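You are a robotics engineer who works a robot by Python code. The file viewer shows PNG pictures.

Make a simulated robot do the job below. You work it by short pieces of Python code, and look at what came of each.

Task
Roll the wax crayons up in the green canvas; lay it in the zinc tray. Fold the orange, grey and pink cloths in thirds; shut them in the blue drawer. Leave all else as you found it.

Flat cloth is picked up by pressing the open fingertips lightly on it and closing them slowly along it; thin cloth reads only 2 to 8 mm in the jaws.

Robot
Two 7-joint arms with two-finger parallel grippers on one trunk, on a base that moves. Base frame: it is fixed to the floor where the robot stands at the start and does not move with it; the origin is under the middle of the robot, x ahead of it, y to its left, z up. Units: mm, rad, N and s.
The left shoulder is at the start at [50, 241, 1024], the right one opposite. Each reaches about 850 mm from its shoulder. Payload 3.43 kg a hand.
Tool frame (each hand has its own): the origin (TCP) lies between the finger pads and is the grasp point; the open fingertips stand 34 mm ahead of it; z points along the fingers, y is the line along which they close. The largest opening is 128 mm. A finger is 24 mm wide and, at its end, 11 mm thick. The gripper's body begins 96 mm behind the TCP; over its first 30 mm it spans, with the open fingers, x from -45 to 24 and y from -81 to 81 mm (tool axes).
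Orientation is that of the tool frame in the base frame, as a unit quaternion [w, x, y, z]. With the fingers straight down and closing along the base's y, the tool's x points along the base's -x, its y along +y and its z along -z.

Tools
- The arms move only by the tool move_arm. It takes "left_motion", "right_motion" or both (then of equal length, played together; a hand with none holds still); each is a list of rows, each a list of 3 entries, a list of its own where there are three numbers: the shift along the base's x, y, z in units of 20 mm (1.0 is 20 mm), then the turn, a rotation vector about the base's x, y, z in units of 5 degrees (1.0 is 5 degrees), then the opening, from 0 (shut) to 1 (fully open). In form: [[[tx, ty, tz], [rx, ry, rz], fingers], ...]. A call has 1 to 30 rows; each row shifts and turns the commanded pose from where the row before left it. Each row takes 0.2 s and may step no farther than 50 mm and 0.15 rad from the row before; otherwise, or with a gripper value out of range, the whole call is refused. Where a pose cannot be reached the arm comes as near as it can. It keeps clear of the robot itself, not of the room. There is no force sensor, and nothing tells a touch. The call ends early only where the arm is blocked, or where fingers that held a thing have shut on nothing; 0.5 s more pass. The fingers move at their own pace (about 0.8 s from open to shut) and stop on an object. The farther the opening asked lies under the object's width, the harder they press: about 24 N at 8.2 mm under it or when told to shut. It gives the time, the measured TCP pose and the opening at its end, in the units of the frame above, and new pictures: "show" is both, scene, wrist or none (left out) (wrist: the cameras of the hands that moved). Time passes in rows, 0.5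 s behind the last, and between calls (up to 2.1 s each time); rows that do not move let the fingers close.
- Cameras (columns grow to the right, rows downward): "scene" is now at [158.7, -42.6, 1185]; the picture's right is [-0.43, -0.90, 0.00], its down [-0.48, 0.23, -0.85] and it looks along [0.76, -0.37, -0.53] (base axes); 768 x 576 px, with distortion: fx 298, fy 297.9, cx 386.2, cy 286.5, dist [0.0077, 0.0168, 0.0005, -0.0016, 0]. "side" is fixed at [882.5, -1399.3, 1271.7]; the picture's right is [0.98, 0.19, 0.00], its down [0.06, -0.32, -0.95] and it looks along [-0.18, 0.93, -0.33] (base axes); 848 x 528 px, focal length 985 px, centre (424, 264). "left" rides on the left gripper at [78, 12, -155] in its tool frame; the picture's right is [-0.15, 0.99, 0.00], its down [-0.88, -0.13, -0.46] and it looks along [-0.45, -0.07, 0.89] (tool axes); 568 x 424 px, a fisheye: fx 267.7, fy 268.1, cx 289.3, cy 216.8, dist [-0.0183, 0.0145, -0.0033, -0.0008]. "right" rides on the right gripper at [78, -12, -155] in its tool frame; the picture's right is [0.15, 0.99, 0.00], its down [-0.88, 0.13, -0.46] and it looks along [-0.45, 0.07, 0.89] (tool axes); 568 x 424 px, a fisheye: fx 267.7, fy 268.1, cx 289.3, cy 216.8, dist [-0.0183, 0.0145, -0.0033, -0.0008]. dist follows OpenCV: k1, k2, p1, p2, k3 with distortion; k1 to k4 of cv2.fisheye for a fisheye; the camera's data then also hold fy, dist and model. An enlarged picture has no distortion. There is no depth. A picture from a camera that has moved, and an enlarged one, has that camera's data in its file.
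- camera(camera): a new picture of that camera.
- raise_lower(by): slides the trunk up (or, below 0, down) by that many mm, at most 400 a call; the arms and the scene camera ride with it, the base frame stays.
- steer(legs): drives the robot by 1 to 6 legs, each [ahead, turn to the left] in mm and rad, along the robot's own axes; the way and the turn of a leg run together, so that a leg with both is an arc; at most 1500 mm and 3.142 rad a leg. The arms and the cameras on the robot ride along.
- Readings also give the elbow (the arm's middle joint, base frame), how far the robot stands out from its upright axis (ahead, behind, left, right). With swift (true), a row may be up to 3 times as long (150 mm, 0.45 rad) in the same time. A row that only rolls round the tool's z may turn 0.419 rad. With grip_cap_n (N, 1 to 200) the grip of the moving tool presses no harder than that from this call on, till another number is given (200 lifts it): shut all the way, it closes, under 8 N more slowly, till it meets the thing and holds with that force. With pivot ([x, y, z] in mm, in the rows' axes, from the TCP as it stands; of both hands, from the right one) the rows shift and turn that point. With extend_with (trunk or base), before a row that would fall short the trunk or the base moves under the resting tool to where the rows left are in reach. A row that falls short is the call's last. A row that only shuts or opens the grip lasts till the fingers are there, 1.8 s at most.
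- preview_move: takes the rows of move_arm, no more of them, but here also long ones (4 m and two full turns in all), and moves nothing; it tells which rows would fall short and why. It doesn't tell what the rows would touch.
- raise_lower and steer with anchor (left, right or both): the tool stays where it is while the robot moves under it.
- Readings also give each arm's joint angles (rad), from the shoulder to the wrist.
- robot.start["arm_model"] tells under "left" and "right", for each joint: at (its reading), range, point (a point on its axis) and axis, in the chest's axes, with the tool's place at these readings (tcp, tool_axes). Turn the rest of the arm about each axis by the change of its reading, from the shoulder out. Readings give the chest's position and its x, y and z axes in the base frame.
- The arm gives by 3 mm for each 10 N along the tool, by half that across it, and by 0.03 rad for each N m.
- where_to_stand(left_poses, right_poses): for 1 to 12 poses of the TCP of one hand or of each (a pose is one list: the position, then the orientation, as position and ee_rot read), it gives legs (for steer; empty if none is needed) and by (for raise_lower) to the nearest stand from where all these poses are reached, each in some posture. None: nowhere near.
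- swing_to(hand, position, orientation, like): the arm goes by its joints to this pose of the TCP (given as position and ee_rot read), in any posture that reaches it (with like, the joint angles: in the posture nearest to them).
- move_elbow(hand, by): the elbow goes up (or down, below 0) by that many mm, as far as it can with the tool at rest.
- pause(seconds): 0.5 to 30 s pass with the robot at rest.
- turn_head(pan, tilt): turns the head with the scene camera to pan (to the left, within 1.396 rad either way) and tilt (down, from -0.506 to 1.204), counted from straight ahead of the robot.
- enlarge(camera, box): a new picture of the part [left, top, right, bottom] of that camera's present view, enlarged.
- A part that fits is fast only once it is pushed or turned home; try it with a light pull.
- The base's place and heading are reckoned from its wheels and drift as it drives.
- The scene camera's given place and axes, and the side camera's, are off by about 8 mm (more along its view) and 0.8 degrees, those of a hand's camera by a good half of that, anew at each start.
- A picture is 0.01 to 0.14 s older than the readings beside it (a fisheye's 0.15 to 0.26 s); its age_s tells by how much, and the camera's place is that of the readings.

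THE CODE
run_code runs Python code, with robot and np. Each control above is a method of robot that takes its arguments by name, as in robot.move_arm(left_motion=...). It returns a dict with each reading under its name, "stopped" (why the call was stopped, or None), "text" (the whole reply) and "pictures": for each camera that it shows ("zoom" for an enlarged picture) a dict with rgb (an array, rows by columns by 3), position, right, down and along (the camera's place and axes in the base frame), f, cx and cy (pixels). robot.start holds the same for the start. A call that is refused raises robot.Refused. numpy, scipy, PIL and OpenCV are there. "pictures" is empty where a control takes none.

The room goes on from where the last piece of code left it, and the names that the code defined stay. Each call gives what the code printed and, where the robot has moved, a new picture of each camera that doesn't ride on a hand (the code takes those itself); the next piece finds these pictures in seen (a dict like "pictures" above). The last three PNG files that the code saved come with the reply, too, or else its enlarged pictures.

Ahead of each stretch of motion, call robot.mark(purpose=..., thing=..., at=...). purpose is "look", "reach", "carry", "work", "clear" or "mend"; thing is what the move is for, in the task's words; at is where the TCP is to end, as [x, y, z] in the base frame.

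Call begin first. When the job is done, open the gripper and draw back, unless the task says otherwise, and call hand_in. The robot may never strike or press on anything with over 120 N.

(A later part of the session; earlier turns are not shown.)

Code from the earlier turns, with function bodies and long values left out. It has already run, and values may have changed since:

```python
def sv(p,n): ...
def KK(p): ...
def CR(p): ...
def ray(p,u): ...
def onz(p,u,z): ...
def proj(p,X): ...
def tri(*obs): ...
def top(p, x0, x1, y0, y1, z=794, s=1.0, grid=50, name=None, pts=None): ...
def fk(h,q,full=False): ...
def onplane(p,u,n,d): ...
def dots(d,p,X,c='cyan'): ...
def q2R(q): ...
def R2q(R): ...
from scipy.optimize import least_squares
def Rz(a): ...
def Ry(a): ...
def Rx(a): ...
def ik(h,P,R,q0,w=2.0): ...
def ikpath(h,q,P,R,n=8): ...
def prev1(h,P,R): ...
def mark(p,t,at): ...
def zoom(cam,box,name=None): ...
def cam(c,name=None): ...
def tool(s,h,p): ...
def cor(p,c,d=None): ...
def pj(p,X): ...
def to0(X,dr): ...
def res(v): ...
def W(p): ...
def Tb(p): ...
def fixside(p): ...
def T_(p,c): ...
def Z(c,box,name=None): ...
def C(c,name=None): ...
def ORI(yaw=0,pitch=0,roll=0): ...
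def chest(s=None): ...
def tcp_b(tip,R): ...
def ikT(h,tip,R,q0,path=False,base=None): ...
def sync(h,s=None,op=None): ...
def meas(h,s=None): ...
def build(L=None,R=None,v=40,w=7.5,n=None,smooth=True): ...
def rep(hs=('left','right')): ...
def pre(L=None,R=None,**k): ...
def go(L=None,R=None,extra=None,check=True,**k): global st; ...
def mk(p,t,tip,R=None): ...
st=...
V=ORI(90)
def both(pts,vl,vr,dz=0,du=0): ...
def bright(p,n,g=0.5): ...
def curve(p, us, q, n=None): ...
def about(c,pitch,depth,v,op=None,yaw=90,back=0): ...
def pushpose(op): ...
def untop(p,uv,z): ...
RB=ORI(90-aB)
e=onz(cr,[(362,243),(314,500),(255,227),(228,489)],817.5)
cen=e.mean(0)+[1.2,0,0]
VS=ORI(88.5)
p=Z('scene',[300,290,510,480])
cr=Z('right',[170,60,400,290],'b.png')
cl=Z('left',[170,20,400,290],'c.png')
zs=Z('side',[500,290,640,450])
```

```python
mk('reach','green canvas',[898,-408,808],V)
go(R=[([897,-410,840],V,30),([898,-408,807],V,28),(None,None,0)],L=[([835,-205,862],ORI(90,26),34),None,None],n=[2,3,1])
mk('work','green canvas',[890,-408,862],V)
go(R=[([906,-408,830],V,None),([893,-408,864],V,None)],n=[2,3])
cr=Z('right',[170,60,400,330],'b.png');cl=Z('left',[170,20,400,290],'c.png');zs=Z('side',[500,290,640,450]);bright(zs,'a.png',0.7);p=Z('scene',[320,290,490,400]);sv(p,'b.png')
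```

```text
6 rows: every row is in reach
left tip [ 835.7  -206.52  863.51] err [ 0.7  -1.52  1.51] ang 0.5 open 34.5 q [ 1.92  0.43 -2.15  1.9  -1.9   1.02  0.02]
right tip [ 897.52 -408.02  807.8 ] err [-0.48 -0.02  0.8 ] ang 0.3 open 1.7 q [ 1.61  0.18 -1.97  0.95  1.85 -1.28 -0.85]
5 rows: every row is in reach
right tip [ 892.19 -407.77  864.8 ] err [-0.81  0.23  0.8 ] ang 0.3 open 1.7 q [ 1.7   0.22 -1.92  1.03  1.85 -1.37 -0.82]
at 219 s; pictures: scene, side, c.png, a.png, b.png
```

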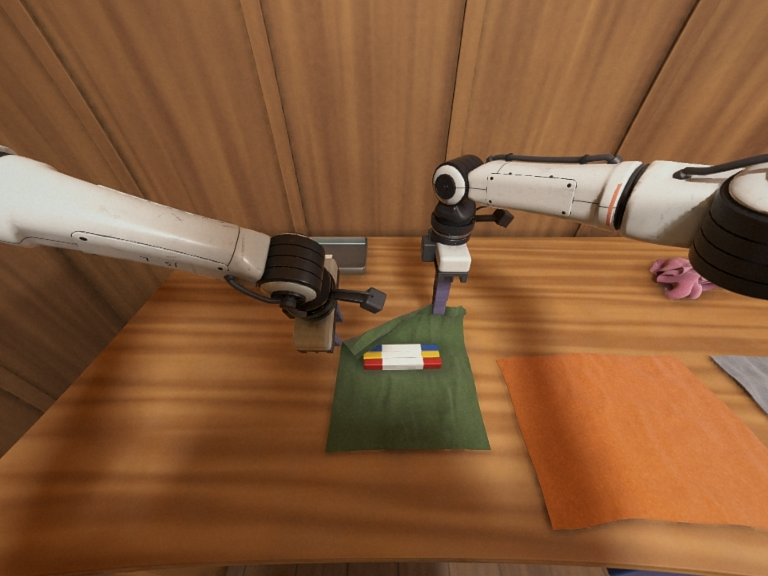

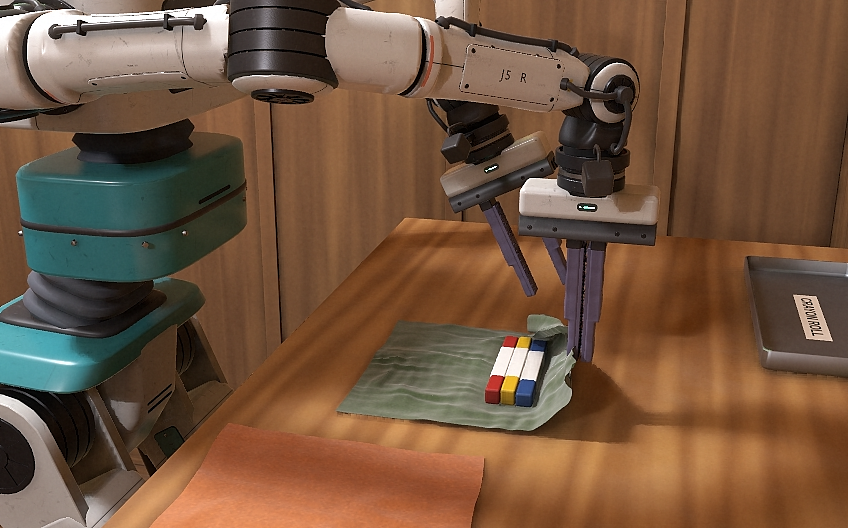

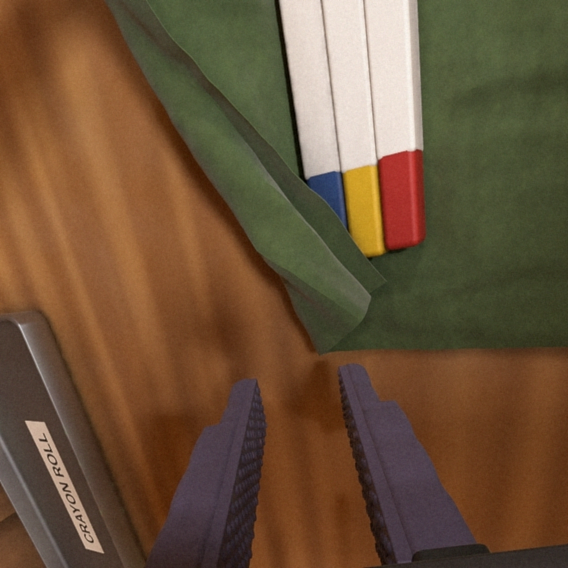

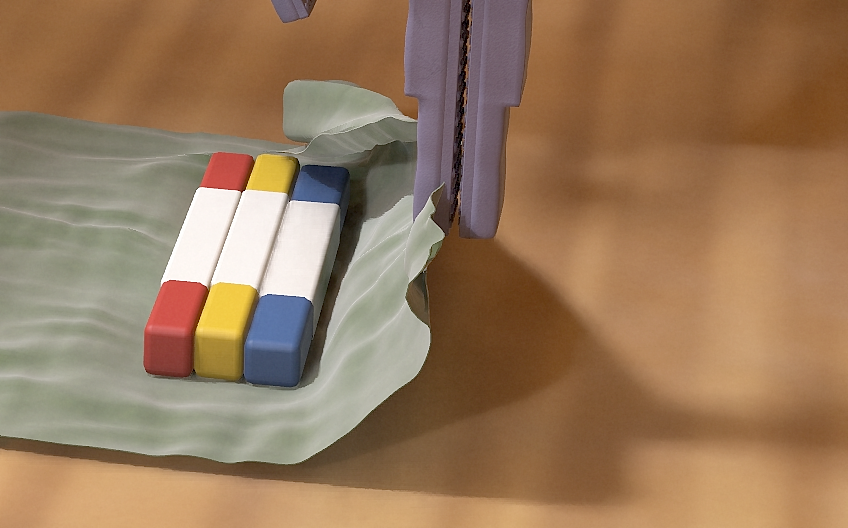

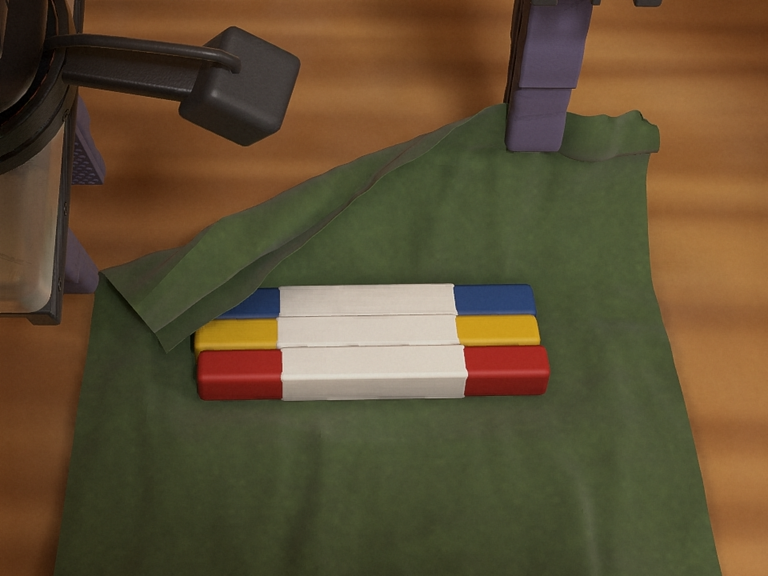

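```python
mk('work','green canvas',[781,-412,838],ORI(90,32))
go(R=[([852,-408,882],ORI(90,8),None),([808,-410,868],ORI(90,20),None),([781,-412,838],ORI(90,32),None)],
   L=[([815,-195,866],ORI(90,30),34),([785,-195,864],ORI(90,36),34),([760,-205,858],ORI(90,42),34)],n=[3,3,3])
cl=Z('left',[170,20,400,290],'c.png');zs=Z('side',[440,290,600,440]);bright(zs,'a.png',0.7);p=Z('scene',[320,310,490,437]);sv(p,'b.png')
```

```text
9 rows: every row is in reach
left tip [ 760.77 -205.6   858.91] err [ 0.77 -0.6   0.91] ang 0.1 open 34.5 q [ 1.87  0.37 -2.23  2.33 -2.44  1.35  0.64]
right tip [ 780.52 -411.8   838.42] err [-0.48  0.2   0.42] ang 0.2 open 1.7 q [ 1.87  0.46 -2.19  2.17  0.91 -1.14  0.36]
at 221 s; pictures: scene, side, c.png, a.png, b.png
```

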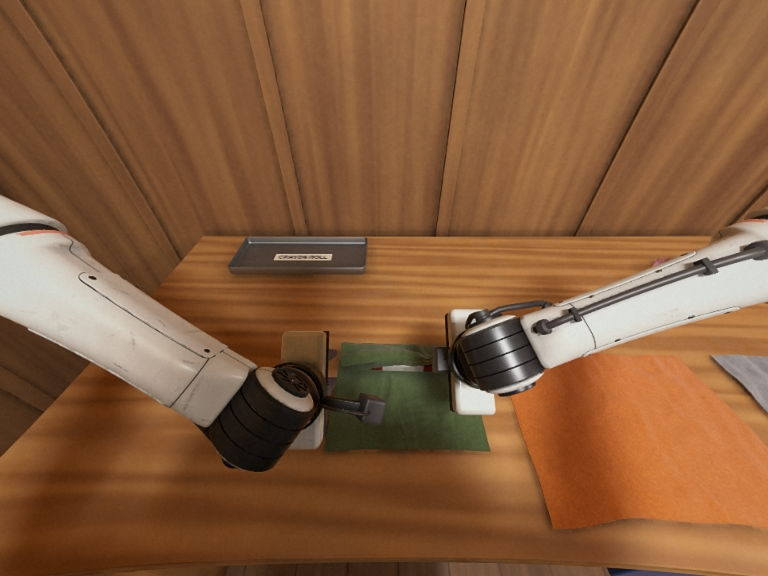

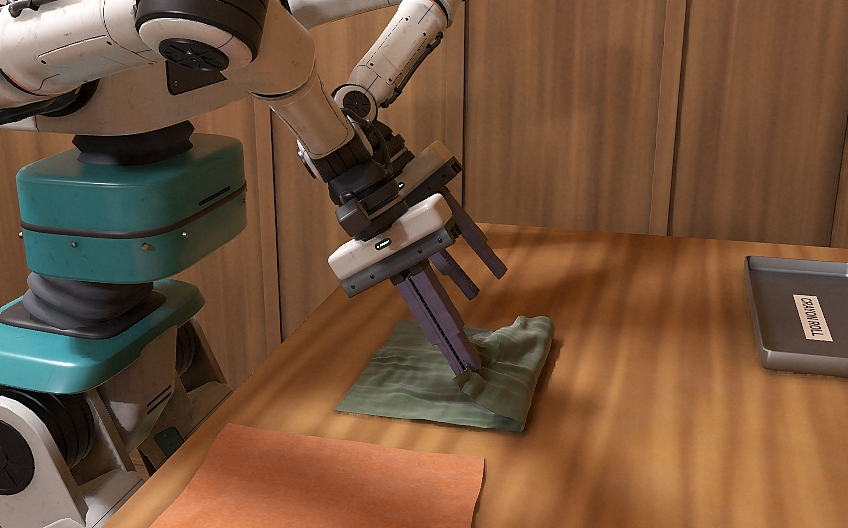

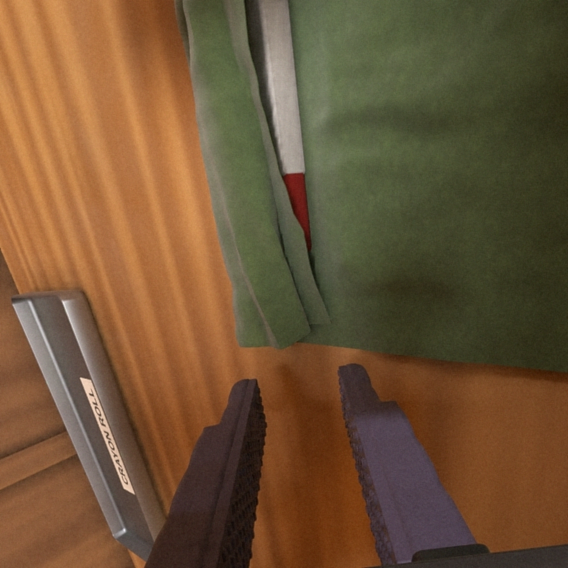

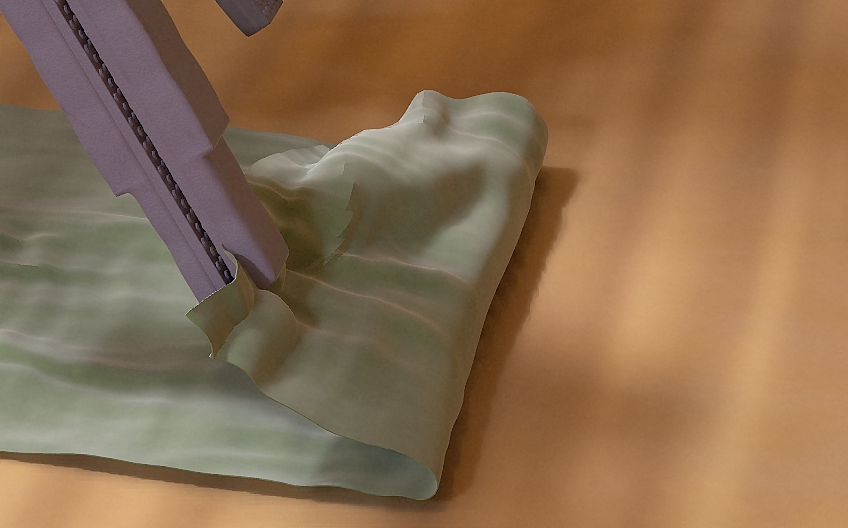

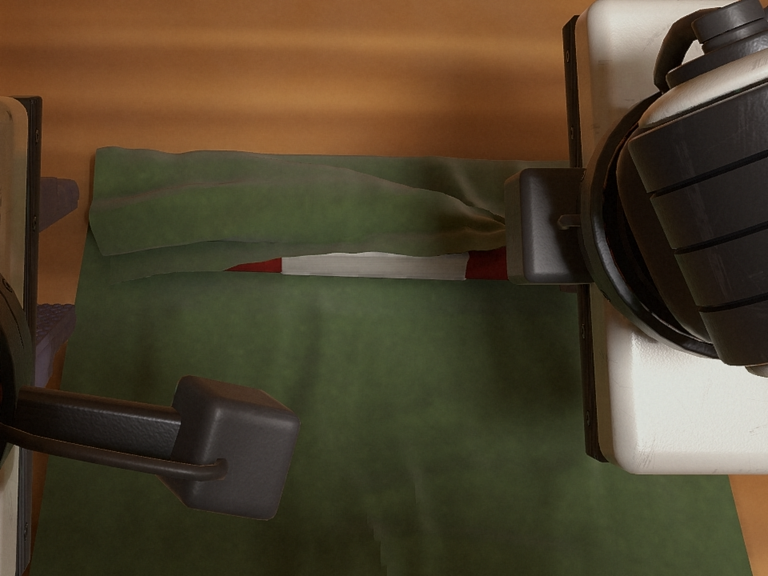

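```python
mk('work','green canvas',[776,-412,813],ORI(90,40))
go(R=[([776,-412,813],ORI(90,40),None),([775,-412,815],ORI(90,40),14)],n=[3,2])
mk('reach','green canvas',[668,-432,850],V)
go(R=[([752,-414,836],ORI(90,34),18),([680,-430,850],ORI(90,4),30)],L=[([735,-215,856],ORI(90,30),32),([680,-232,850],ORI(90,4),30)],n=[2,5])
cl=Z('left',[170,20,400,290],'c.png');zs=Z('side',[440,290,600,440]);bright(zs,'a.png',0.7);p=Z('scene',[300,310,510,480]);sv(p,'b.png');cr=Z('right',[120,60,400,290])
```

```text
5 rows: every row is in reach
right tip [ 775.02 -411.66  815.67] err [0.02 0.34 0.67] ang 0.2 open 14.5 q [ 1.74  0.43 -2.24  2.23  0.6  -1.29  0.55]
7 rows: every row is in reach
left tip [ 680.56 -233.29  851.68] err [ 0.56 -1.29  1.68] ang 0.2 open 31.5 q [ 1.89  0.41 -2.01  2.06 -1.52  1.17  0.02]
right tip [ 678.83 -429.87  850.78] err [-1.17  0.13  0.78] ang 0.3 open 30.4 q [ 1.92  0.59 -2.07  2.16  1.58 -1.16 -0.07]
at 226 s; pictures: scene, side, c.png, a.png, b.png
```

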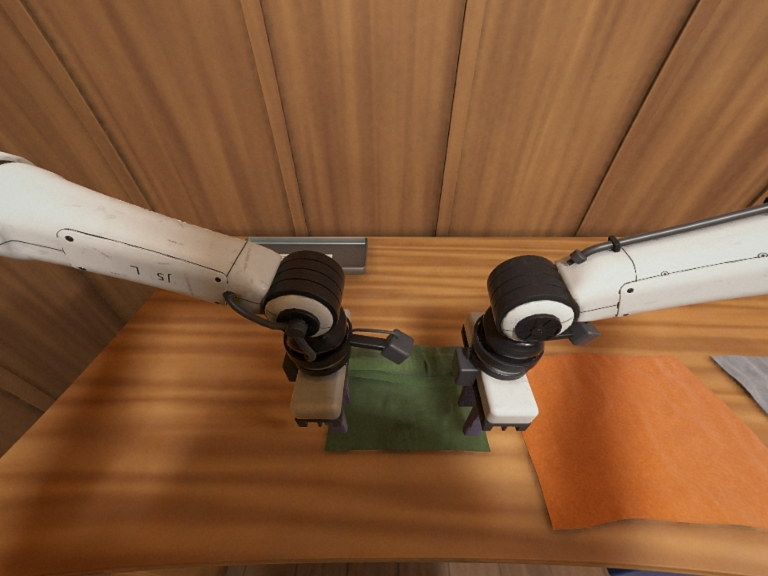

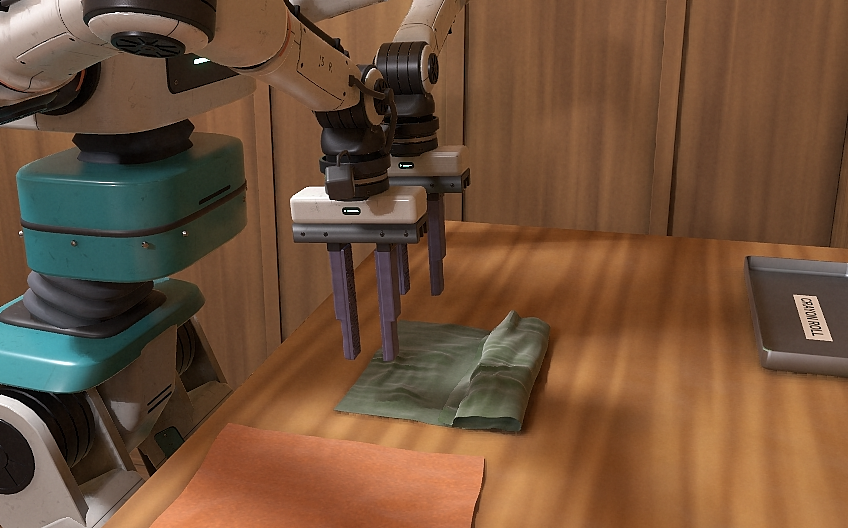

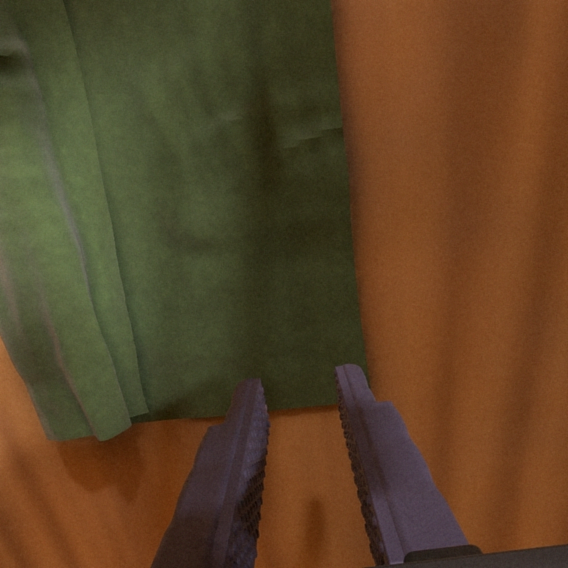

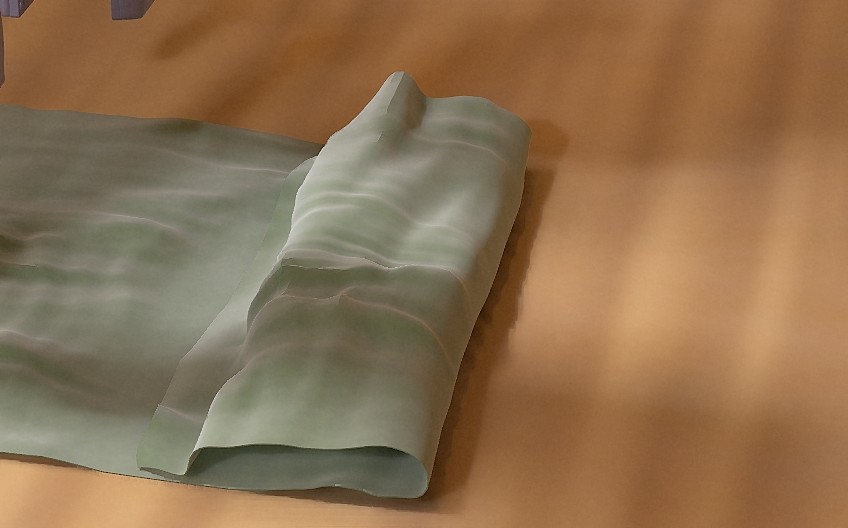

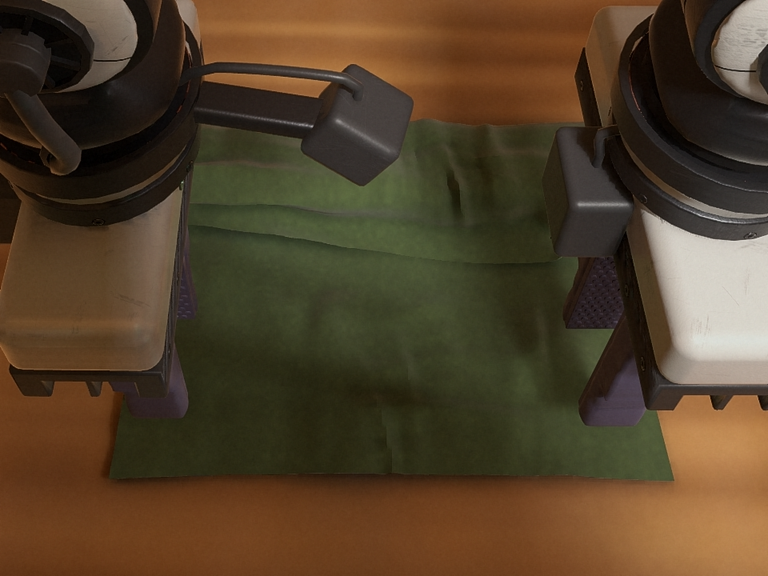

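```python
print('near edge',onz(p,[(110,478),(390,474),(675,481)],800.5))
print('lip edge',onz(p,[(200,227),(330,243),(460,262),(550,261)],803))
print('right end',onplane(zs,[(140,468),(185,473),(205,449),(390,448),(428,480),(420,497)],[0,1,0],-463))
print('crayon right end',onplane(zs,[(283,266),(300,295),(440,335),(465,310)],[0,1,0],-408))
sv(cr,'a.png');top(p,620,880,-490,-170,z=818,s=2.8,grid=20,name='c.png');
```

```text
near edge [[ 645.85 -207.81  800.5 ]
 [ 648.65 -336.78  800.5 ]
 [ 646.74 -467.92  800.5 ]]
lip edge [[ 774.42 -237.3   803.  ]
 [ 765.29 -309.18  803.  ]
 [ 754.62 -379.14  803.  ]
 [ 755.67 -427.74  803.  ]]
right end [[ 758.83 -463.    798.26]
 [ 772.16 -463.    798.4 ]
 [ 777.96 -463.    806.86]
 [ 831.41 -463.    814.12]
 [ 842.51 -463.    805.49]
 [ 840.4  -463.    799.83]]
crayon right end [[ 789.06 -408.    841.22]
 [ 794.38 -408.    832.38]
 [ 836.67 -408.    824.33]
 [ 843.79 -408.    833.29]]
at 226 s; pictures: a.png, c.png
```

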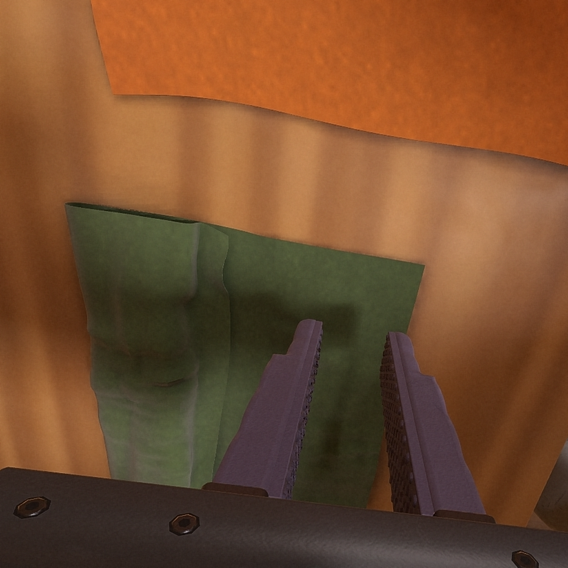

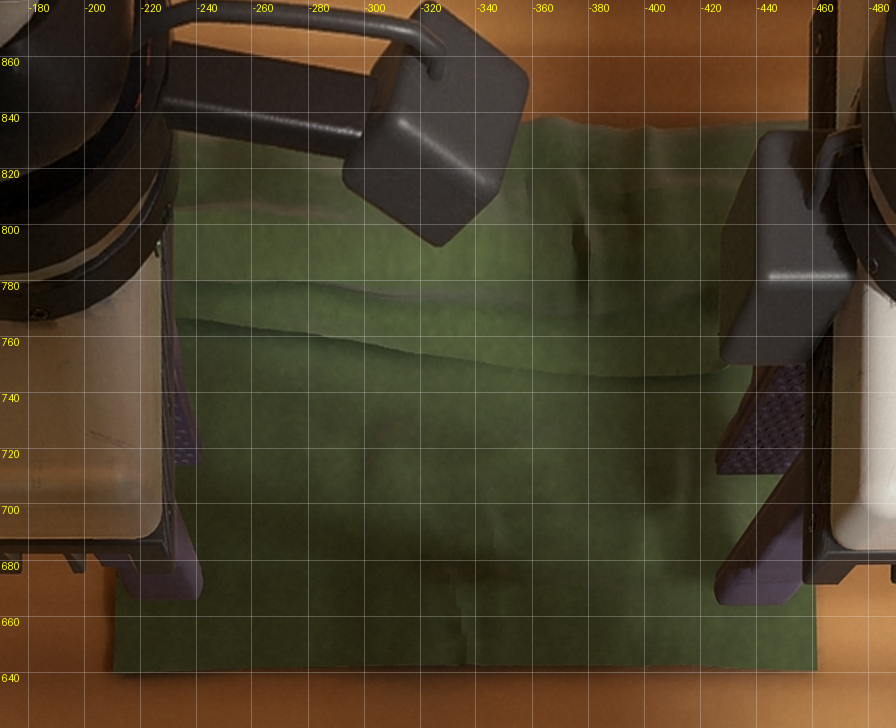

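```python
vl,vr=-236,-436
mk('reach','green canvas',[665,vr,799.5],V)
go(L=[([664.5,vl,815],V,28),([664.5,vl,798],V,28)],R=[([666,vr,815],V,28),([666,vr,799.5],V,28)],n=[3,2])
mk('work','green canvas',[677,vr,799.5],V)
go(L=[([664.5,vl,798],V,22),([675,vl,798],V,0),([676,vl,798],V,0),None],R=[([666,vr,799.5],V,22),([676.5,vr,799.5],V,0),([677.5,vr,799.5],V,0),None],n=[1,4,1,1],smooth=False)
zs=Z('side',[330,290,570,440]);bright(zs,'a.png',0.7);cl=Z('left',[170,80,400,290],'c.png');cr=Z('right',[170,80,400,290],'b.png')
```

```text
5 rows: every row is in reach
left tip [ 665.31 -236.79  800.2 ] err [ 0.81 -0.79  2.2 ] ang 0.3 open 28.6 q [ 1.77  0.37 -2.06  2.01 -1.58  1.11  0.03]
right tip [ 665.41 -436.01  801.6 ] err [-0.59 -0.01  2.1 ] ang 0.3 open 27.4 q [ 1.82  0.57 -2.14  2.11  1.53 -1.1  -0.09]
7 rows: every row is in reach
left tip [ 676.07 -237.56  800.3 ] err [ 0.07 -1.56  2.3 ] ang 0.3 open 1.9 q [ 1.78  0.37 -2.07  1.98 -1.55  1.1  -0.01]
right tip [ 676.17 -435.64  801.6 ] err [-1.33  0.36  2.1 ] ang 0.4 open 1.9 q [ 1.81  0.57 -2.13  2.07  1.56 -1.1  -0.13]
at 229 s; pictures: scene, side, a.png, c.png, b.png
```

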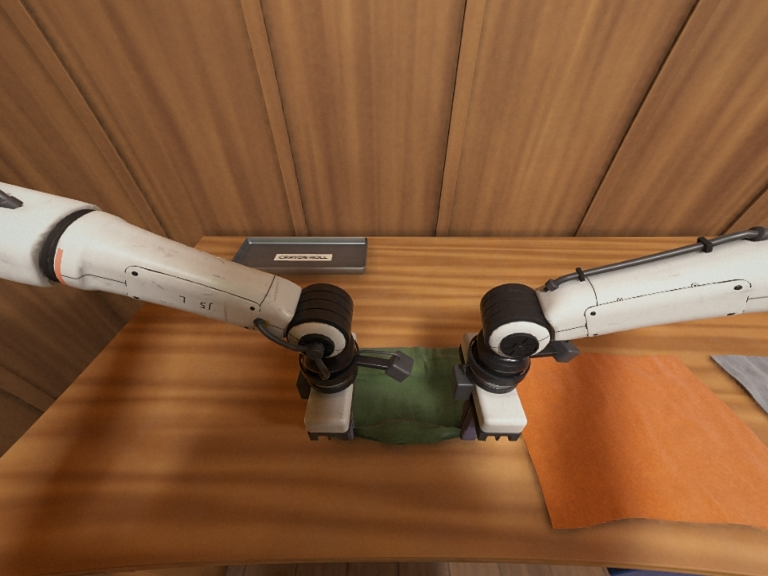

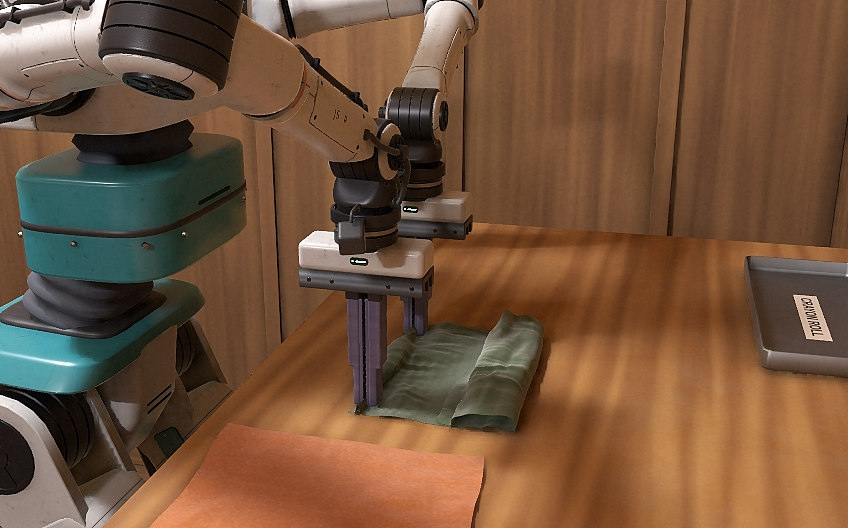

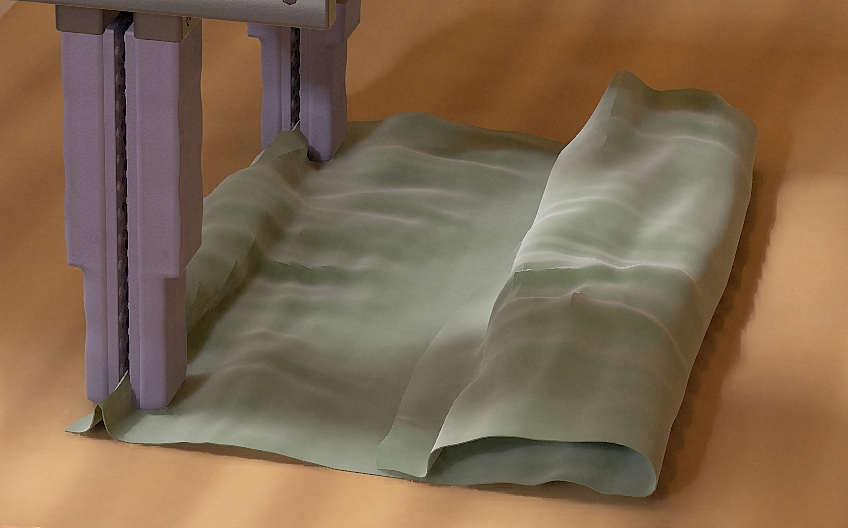

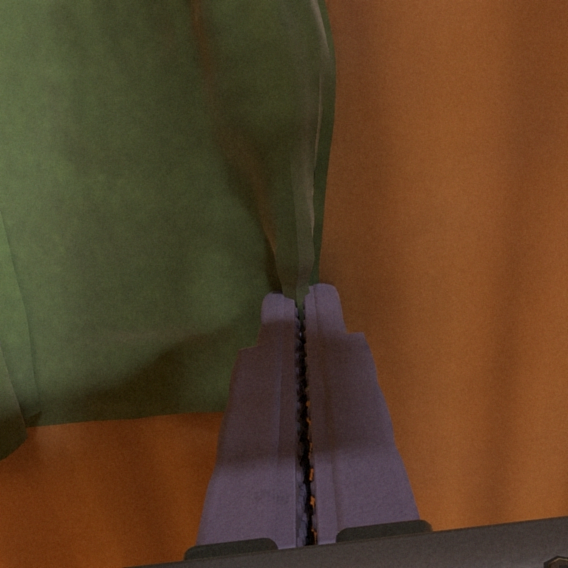

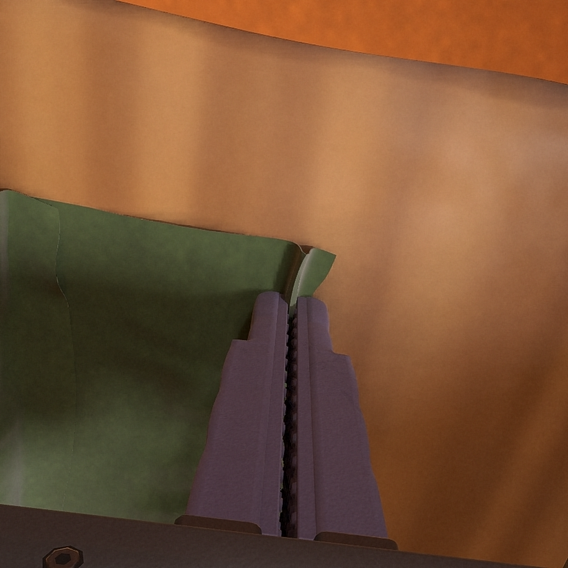

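```python
mk('work','green canvas',[850,vr,812],ORI(90,-14))
go(**both([(683,832,3,0),(712,877,5,0),(768,901,0,0),(821,890,-6,0),(851,850,-11,0),(851,813,-14,0)],vl+1,vr-1,dz=1),n=[2,3,3,3,3,3])
zs=Z('side',[440,290,620,450]);bright(zs,'a.png',0.7);cl=Z('left',[170,20,400,290],'c.png');cr=Z('right',[170,80,400,290],'b.png')
```

```text
17 rows: every row is in reach
left tip [ 851.52 -236.11  814.01] err [ 0.52 -1.11  1.01] ang 0.2 open 1.9 q [ 1.55  0.03 -1.92  0.7  -1.16  1.53 -0.94]
right tip [ 850.27 -436.71  814.4 ] err [-0.73  0.29  0.4 ] ang 0.3 open 1.7 q [ 1.6   0.2  -1.97  0.86  2.   -1.49 -0.99]
at 233 s; pictures: scene, side, a.png, c.png, b.png
```

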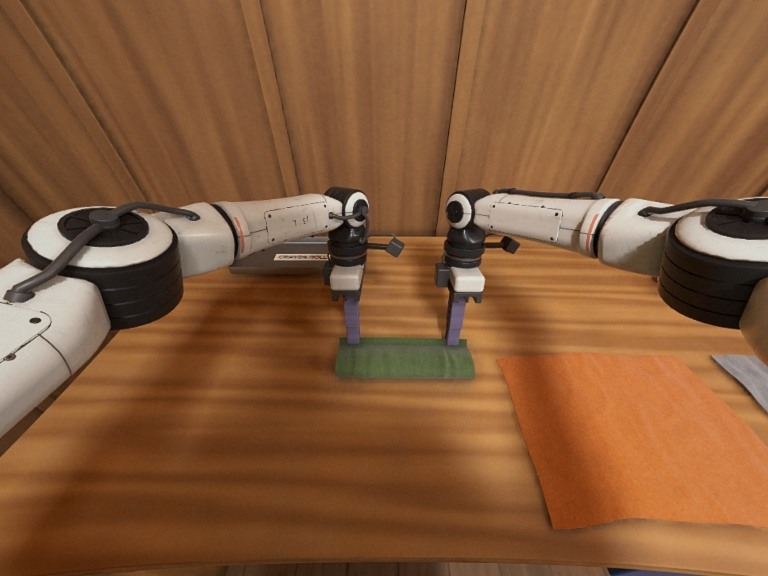

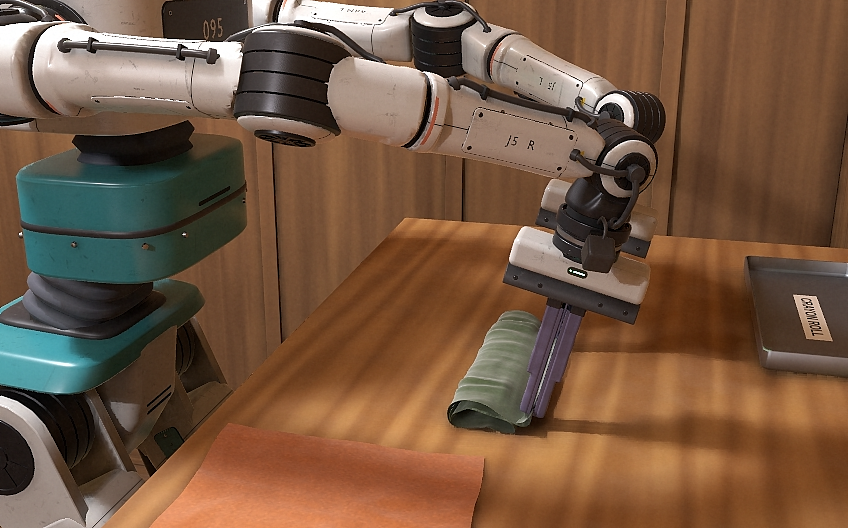

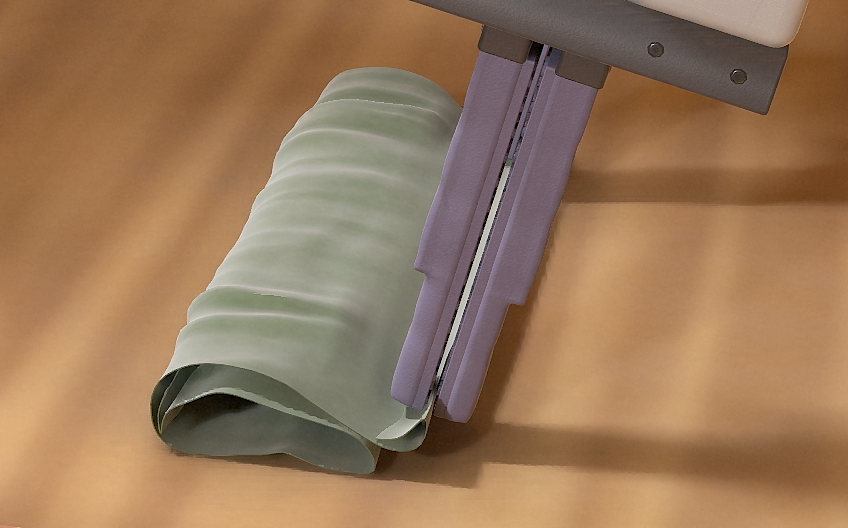

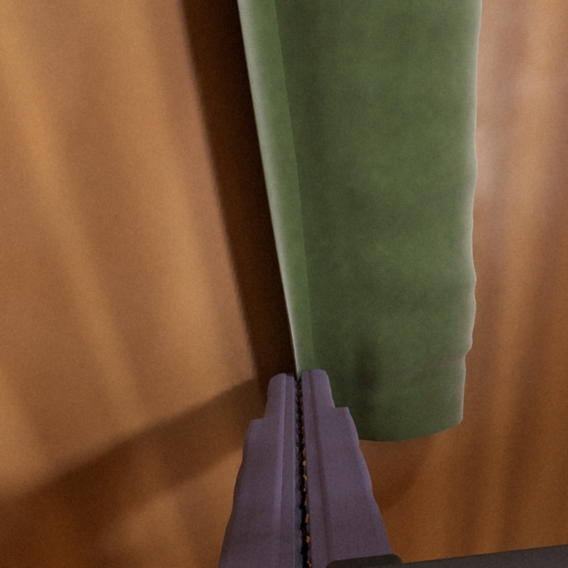

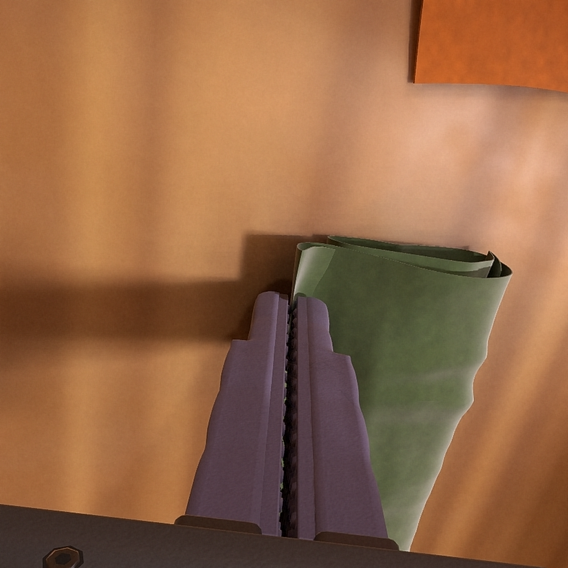

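```python
go(**both([(865,808,-11,0)],vl+1,vr-1,dz=1),n=[4])
zs=Z('side',[440,290,620,450]);bright(zs,'c.png',0.7)
mk('clear','green canvas',[840,-520,880],V)
go(**both([(865,808,-11,16)],vl+1,vr-1,dz=1),n=[1],check=False)
go(L=[([870,vl,850],ORI(90,-8),30),([818,-300,872],V,84)],R=[([870,vr-4,850],ORI(90,-8),30),([830,-530,885],V,30)],n=[3,4])
zs=Z('side',[440,290,620,450]);bright(zs,'a.png',0.7);cl=Z('left',[140,20,430,290],'b.png')
```

```text
4 rows: every row is in reach
left tip [ 866.11 -236.25  808.82] err [ 1.11 -1.25  0.82] ang 0.2 open 1.9 q [ 1.55  0.02 -1.93  0.68 -1.19  1.49 -0.95]
right tip [ 864.2  -436.73  809.04] err [-0.8   0.27  0.04] ang 0.2 open 1.9 q [ 1.59  0.19 -1.97  0.85  1.97 -1.45 -0.99]
left tip [ 866.27 -235.64  809.02] err [ 1.27 -0.64  1.02] ang 0.2 open 15.8 q [ 1.55  0.02 -1.93  0.68 -1.19  1.49 -0.95]
right tip [ 864.37 -437.17  809.13] err [-0.63 -0.17  0.13] ang 0.2 open 15.8 q [ 1.59  0.19 -1.97  0.85  1.97 -1.45 -0.99]
7 rows: every row is in reach
left tip [ 818.88 -300.84  873.1 ] err [ 0.88 -0.84  1.1 ] ang 0.3 open 84.2 q [ 1.78  0.1  -1.93  1.27 -1.26  1.31 -0.48]
right tip [ 829.22 -530.47  885.5 ] err [-0.78 -0.47  0.5 ] ang 0.3 open 29.6 q [ 1.88  0.66 -2.03  1.52  1.83 -1.32 -0.8 ]
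at 237 s; pictures: scene, side, c.png, a.png, b.png
```

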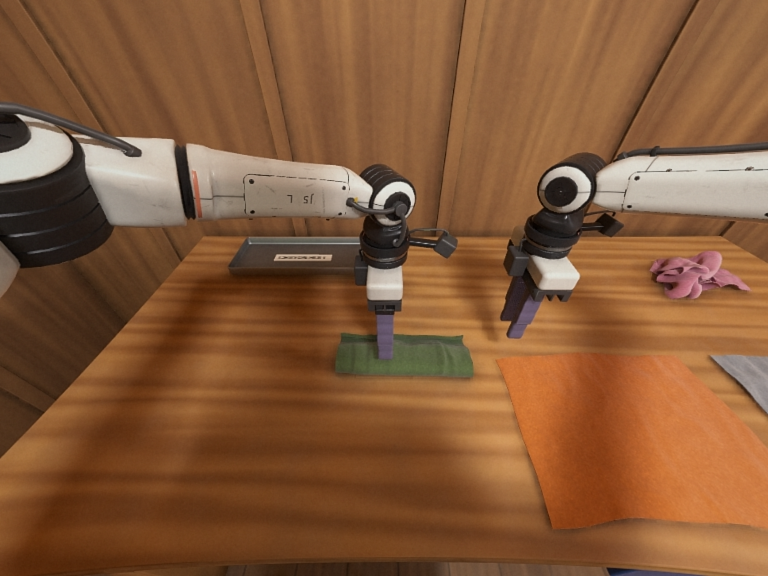

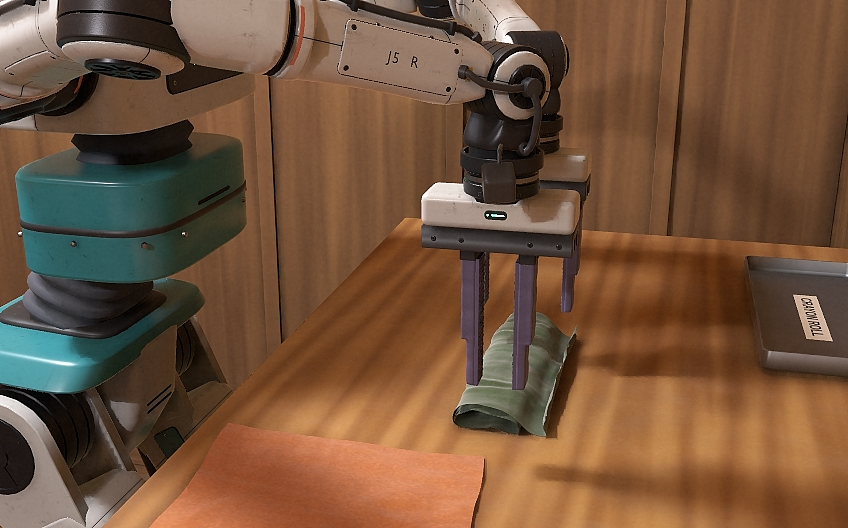

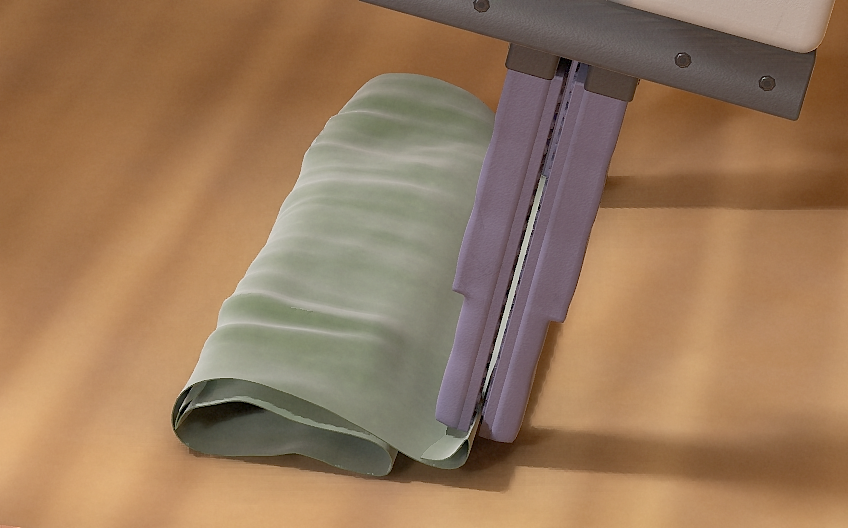

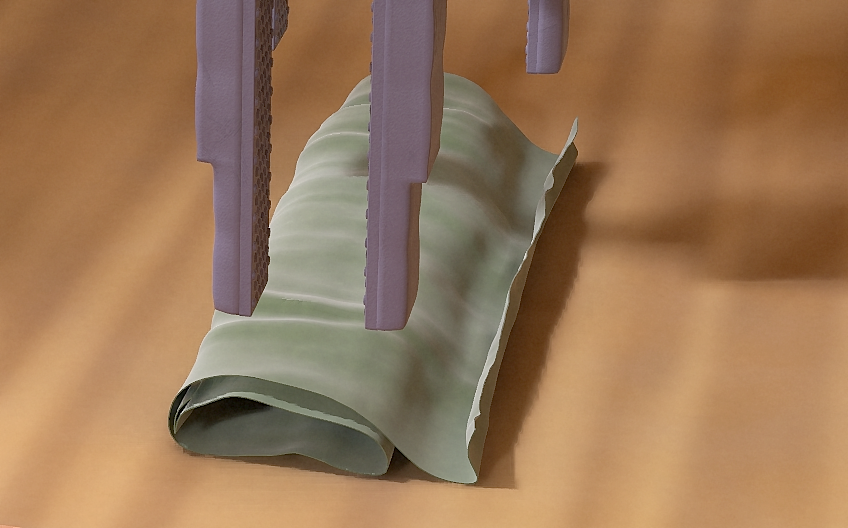

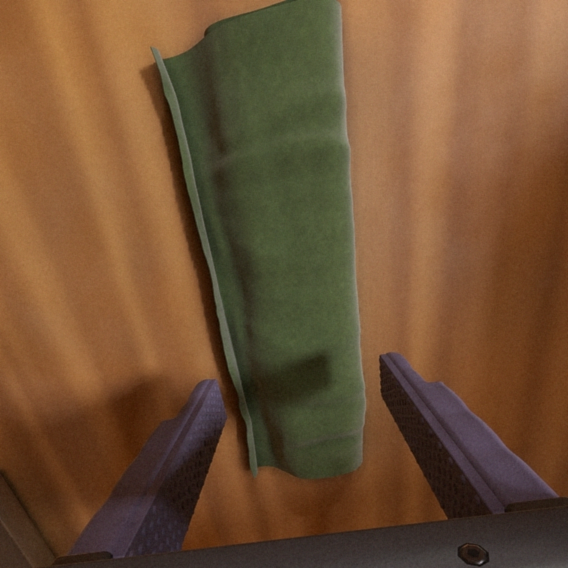

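```python
print('right end',onplane(zs,[(168,425),(230,375),(385,450),(470,483),(470,432)],[0,1,0],-466))
print('near side',onz(cl,[(360,350),(352,220),(345,100)],810),'hem top',onz(cl,[(235,380),(205,250),(172,100)],816))
print('ends',onz(cl,[(320,477),(260,10)],812))
zb_=Z('side',[0,230,320,528],'a.png')
print('plate',[onplane(zb_,[u],[0,1,0],v) for u,v in [((545,165),-200),((545,165),-180)]])
print(st['text'])
```

```text
right end [[ 773.11 -466.    806.35]
 [ 792.14 -466.    825.67]
 [ 840.   -466.    806.7 ]
 [ 865.92 -466.    799.09]
 [ 865.26 -466.    816.04]]
near side [[ 777.4  -295.15  810.  ]
 [ 776.4  -374.04  810.  ]
 [ 775.5  -429.27  810.  ]] hem top [[ 865.68 -288.82  816.  ]
 [ 864.75 -371.67  816.  ]
 [ 863.15 -441.31  816.  ]]
ends [[ 817.33 -195.33  812.  ]
 [ 812.65 -468.04  812.  ]]
plate [array([ 515.61, -200.  ,  779.68]), array([ 507.65, -180.  ,  771.03])]
t: 236.7
left_position: [797.1, -354.3, 907.1]
left_ee_rot: [-0.001, -0.682, 0.731, -0.002]
left_opening: 84.2
left_joint angles: [1.784, 0.105, -1.934, 1.269, -1.258, 1.314, -0.483]
left_elbow: [662.0, -94.0, 1212.0]
right_position: [792.1, -584.3, 919.5]
right_ee_rot: [0.002, -0.683, 0.731, -0.001]
right_opening: 29.6
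right_joint angles: [1.88, 0.66, -2.028, 1.524, 1.833, -1.321, -0.798]
right_elbow: [556.0, -760.0, 1223.0]
left joints allow a turn about the tool's z of: [2.443, -3.665]
right joints allow a turn about the tool's z of: [3.84, -2.094]
trunk travel left (down, up): [-325.0, 76.0]
robot x, y, heading: [290.9, -321.7, -0.078]
stands out: [580.0, 280.0, 320.0, 490.0]
chest position: [289.7, -322.6, 1153.8]
chest axes: [[0.9975, -0.071, -0.0002], [0.071, 0.9975, -0.0004], [0.0002, 0.0004, 1.0]]
head pan, tilt: [-0.002, 0.723]
at 237 s; pictures: a.png
```

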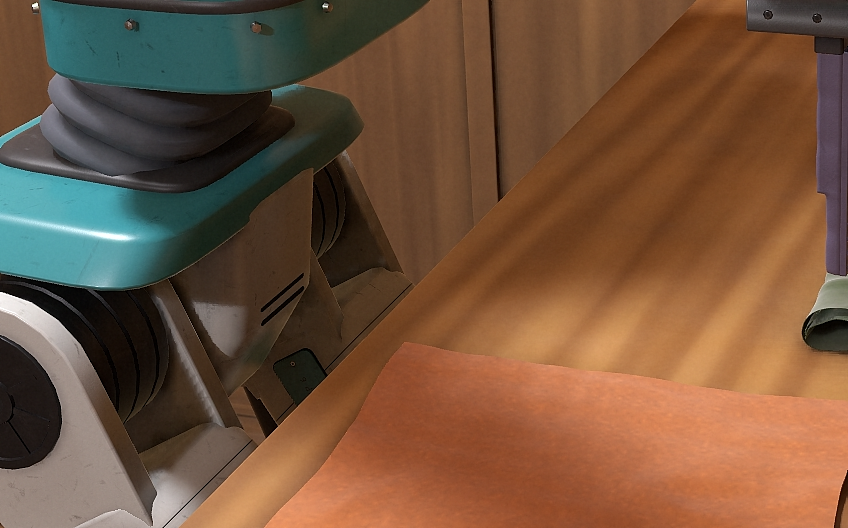

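```python
def sym(p,uL,uR,vc=-303):
    def f(x): return np.r_[pj(p,[x[0],vc+x[1],x[2]])-uL,pj(p,[x[0],vc-x[1],x[2]])-uR]
    s=least_squares(f,[400,150,750]);return s.x,np.abs(s.fun).max()
print('plate',sym(zb_,(362,128),(158,278)))
print('hip',sym(zb_,(345,152),(168,282)))
print('thigh',sym(zb_,(412,285),(245,432)))
print('edge',onz(zb_,[(412,287),(185,527),(600,100)],799))
print(robot.where_to_stand(left_poses=[[float(a) for a in tcp_b([1180,-65,850],ORI(270,30))[0]]+R2q(tcp_b([1180,-65,850],ORI(270,30))[1])],right_poses=[])['text'][:300])
```

```text
plate (array([345.34, 142.63, 779.81]), np.float64(1.5745399895986907))
hip (array([339.07, 123.1 , 766.68]), np.float64(2.09044873941383))
thigh (array([386.16, 122.9 , 659.8 ]), np.float64(4.945653549094061))
edge [[ 525.5  -451.31  799.  ]
 [ 531.2  -714.4   799.  ]
 [ 526.59 -104.86  799.  ]]
legs: [[0.0, -1.571], [-75.0, 0.0], [0.0, 0.524]]
by: -200.0
at 237 s; pictures: scene, side
```

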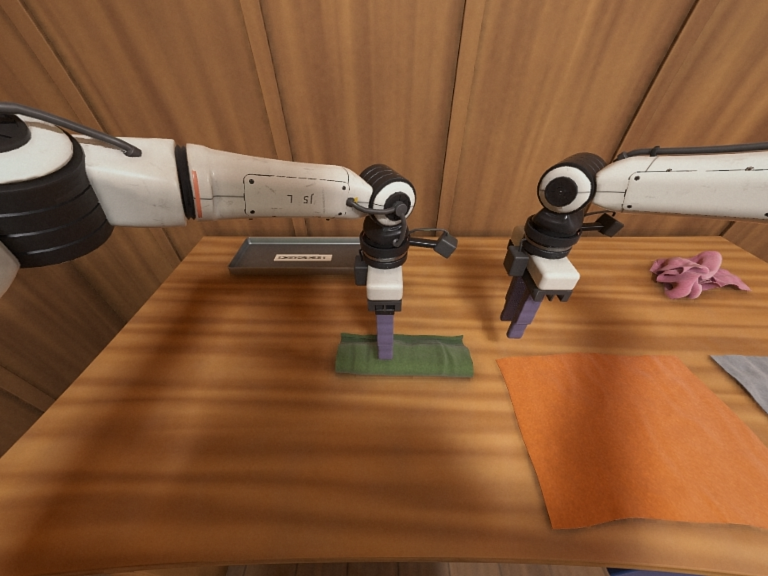

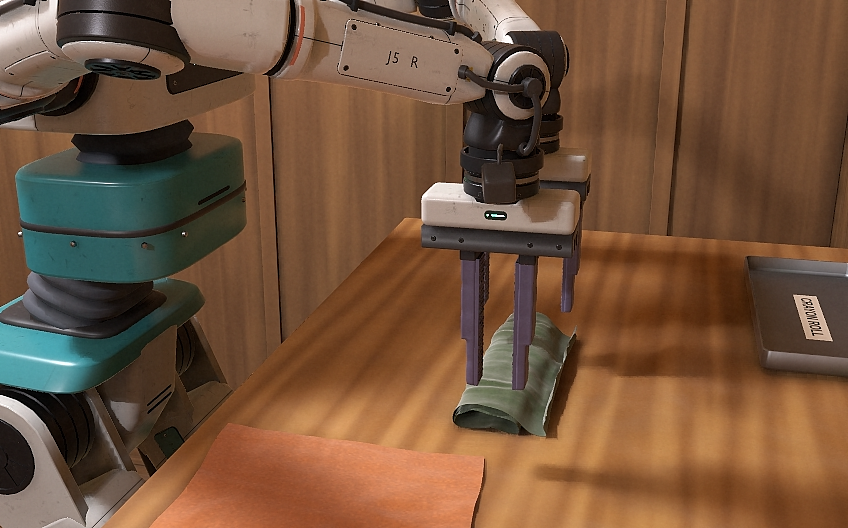

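```python
mk('reach','crayon roll',[808,-335,805],V)
go(L=[([808,-334,845],V,76),([808,-334,820],V,76)],n=[2,2])
go(L=[([808,-334,804.5],V,74)],n=[2],check=False)
assert meas('left')[0][2]<808
go(L=[(None,None,0)],n=[1],extra=dict(grip_cap_n=12),check=False)
zs=Z('side',[440,290,620,450]);bright(zs,'a.png',0.7);cl=Z('left',[140,20,430,290],'b.png')
```

```text
4 rows: every row is in reach
left tip [ 809.4  -335.29  820.6 ] err [ 1.4  -1.29  0.6 ] ang 0.2 open 76.2 q [ 1.68 -0.   -1.97  1.19 -1.31  1.25 -0.44]
left tip [ 809.31 -335.5   805.4 ] err [ 1.31 -1.5   0.9 ] ang 0.2 open 73.1 q [ 1.65 -0.01 -1.98  1.18 -1.32  1.23 -0.44]
left tip [ 809.38 -335.1   806.2 ] err [ 1.38 -1.1   1.7 ] ang 0.4 open 53.0 q [ 1.66 -0.01 -1.98  1.18 -1.33  1.22 -0.44]
at 240 s; pictures: scene, side, a.png, b.png
```

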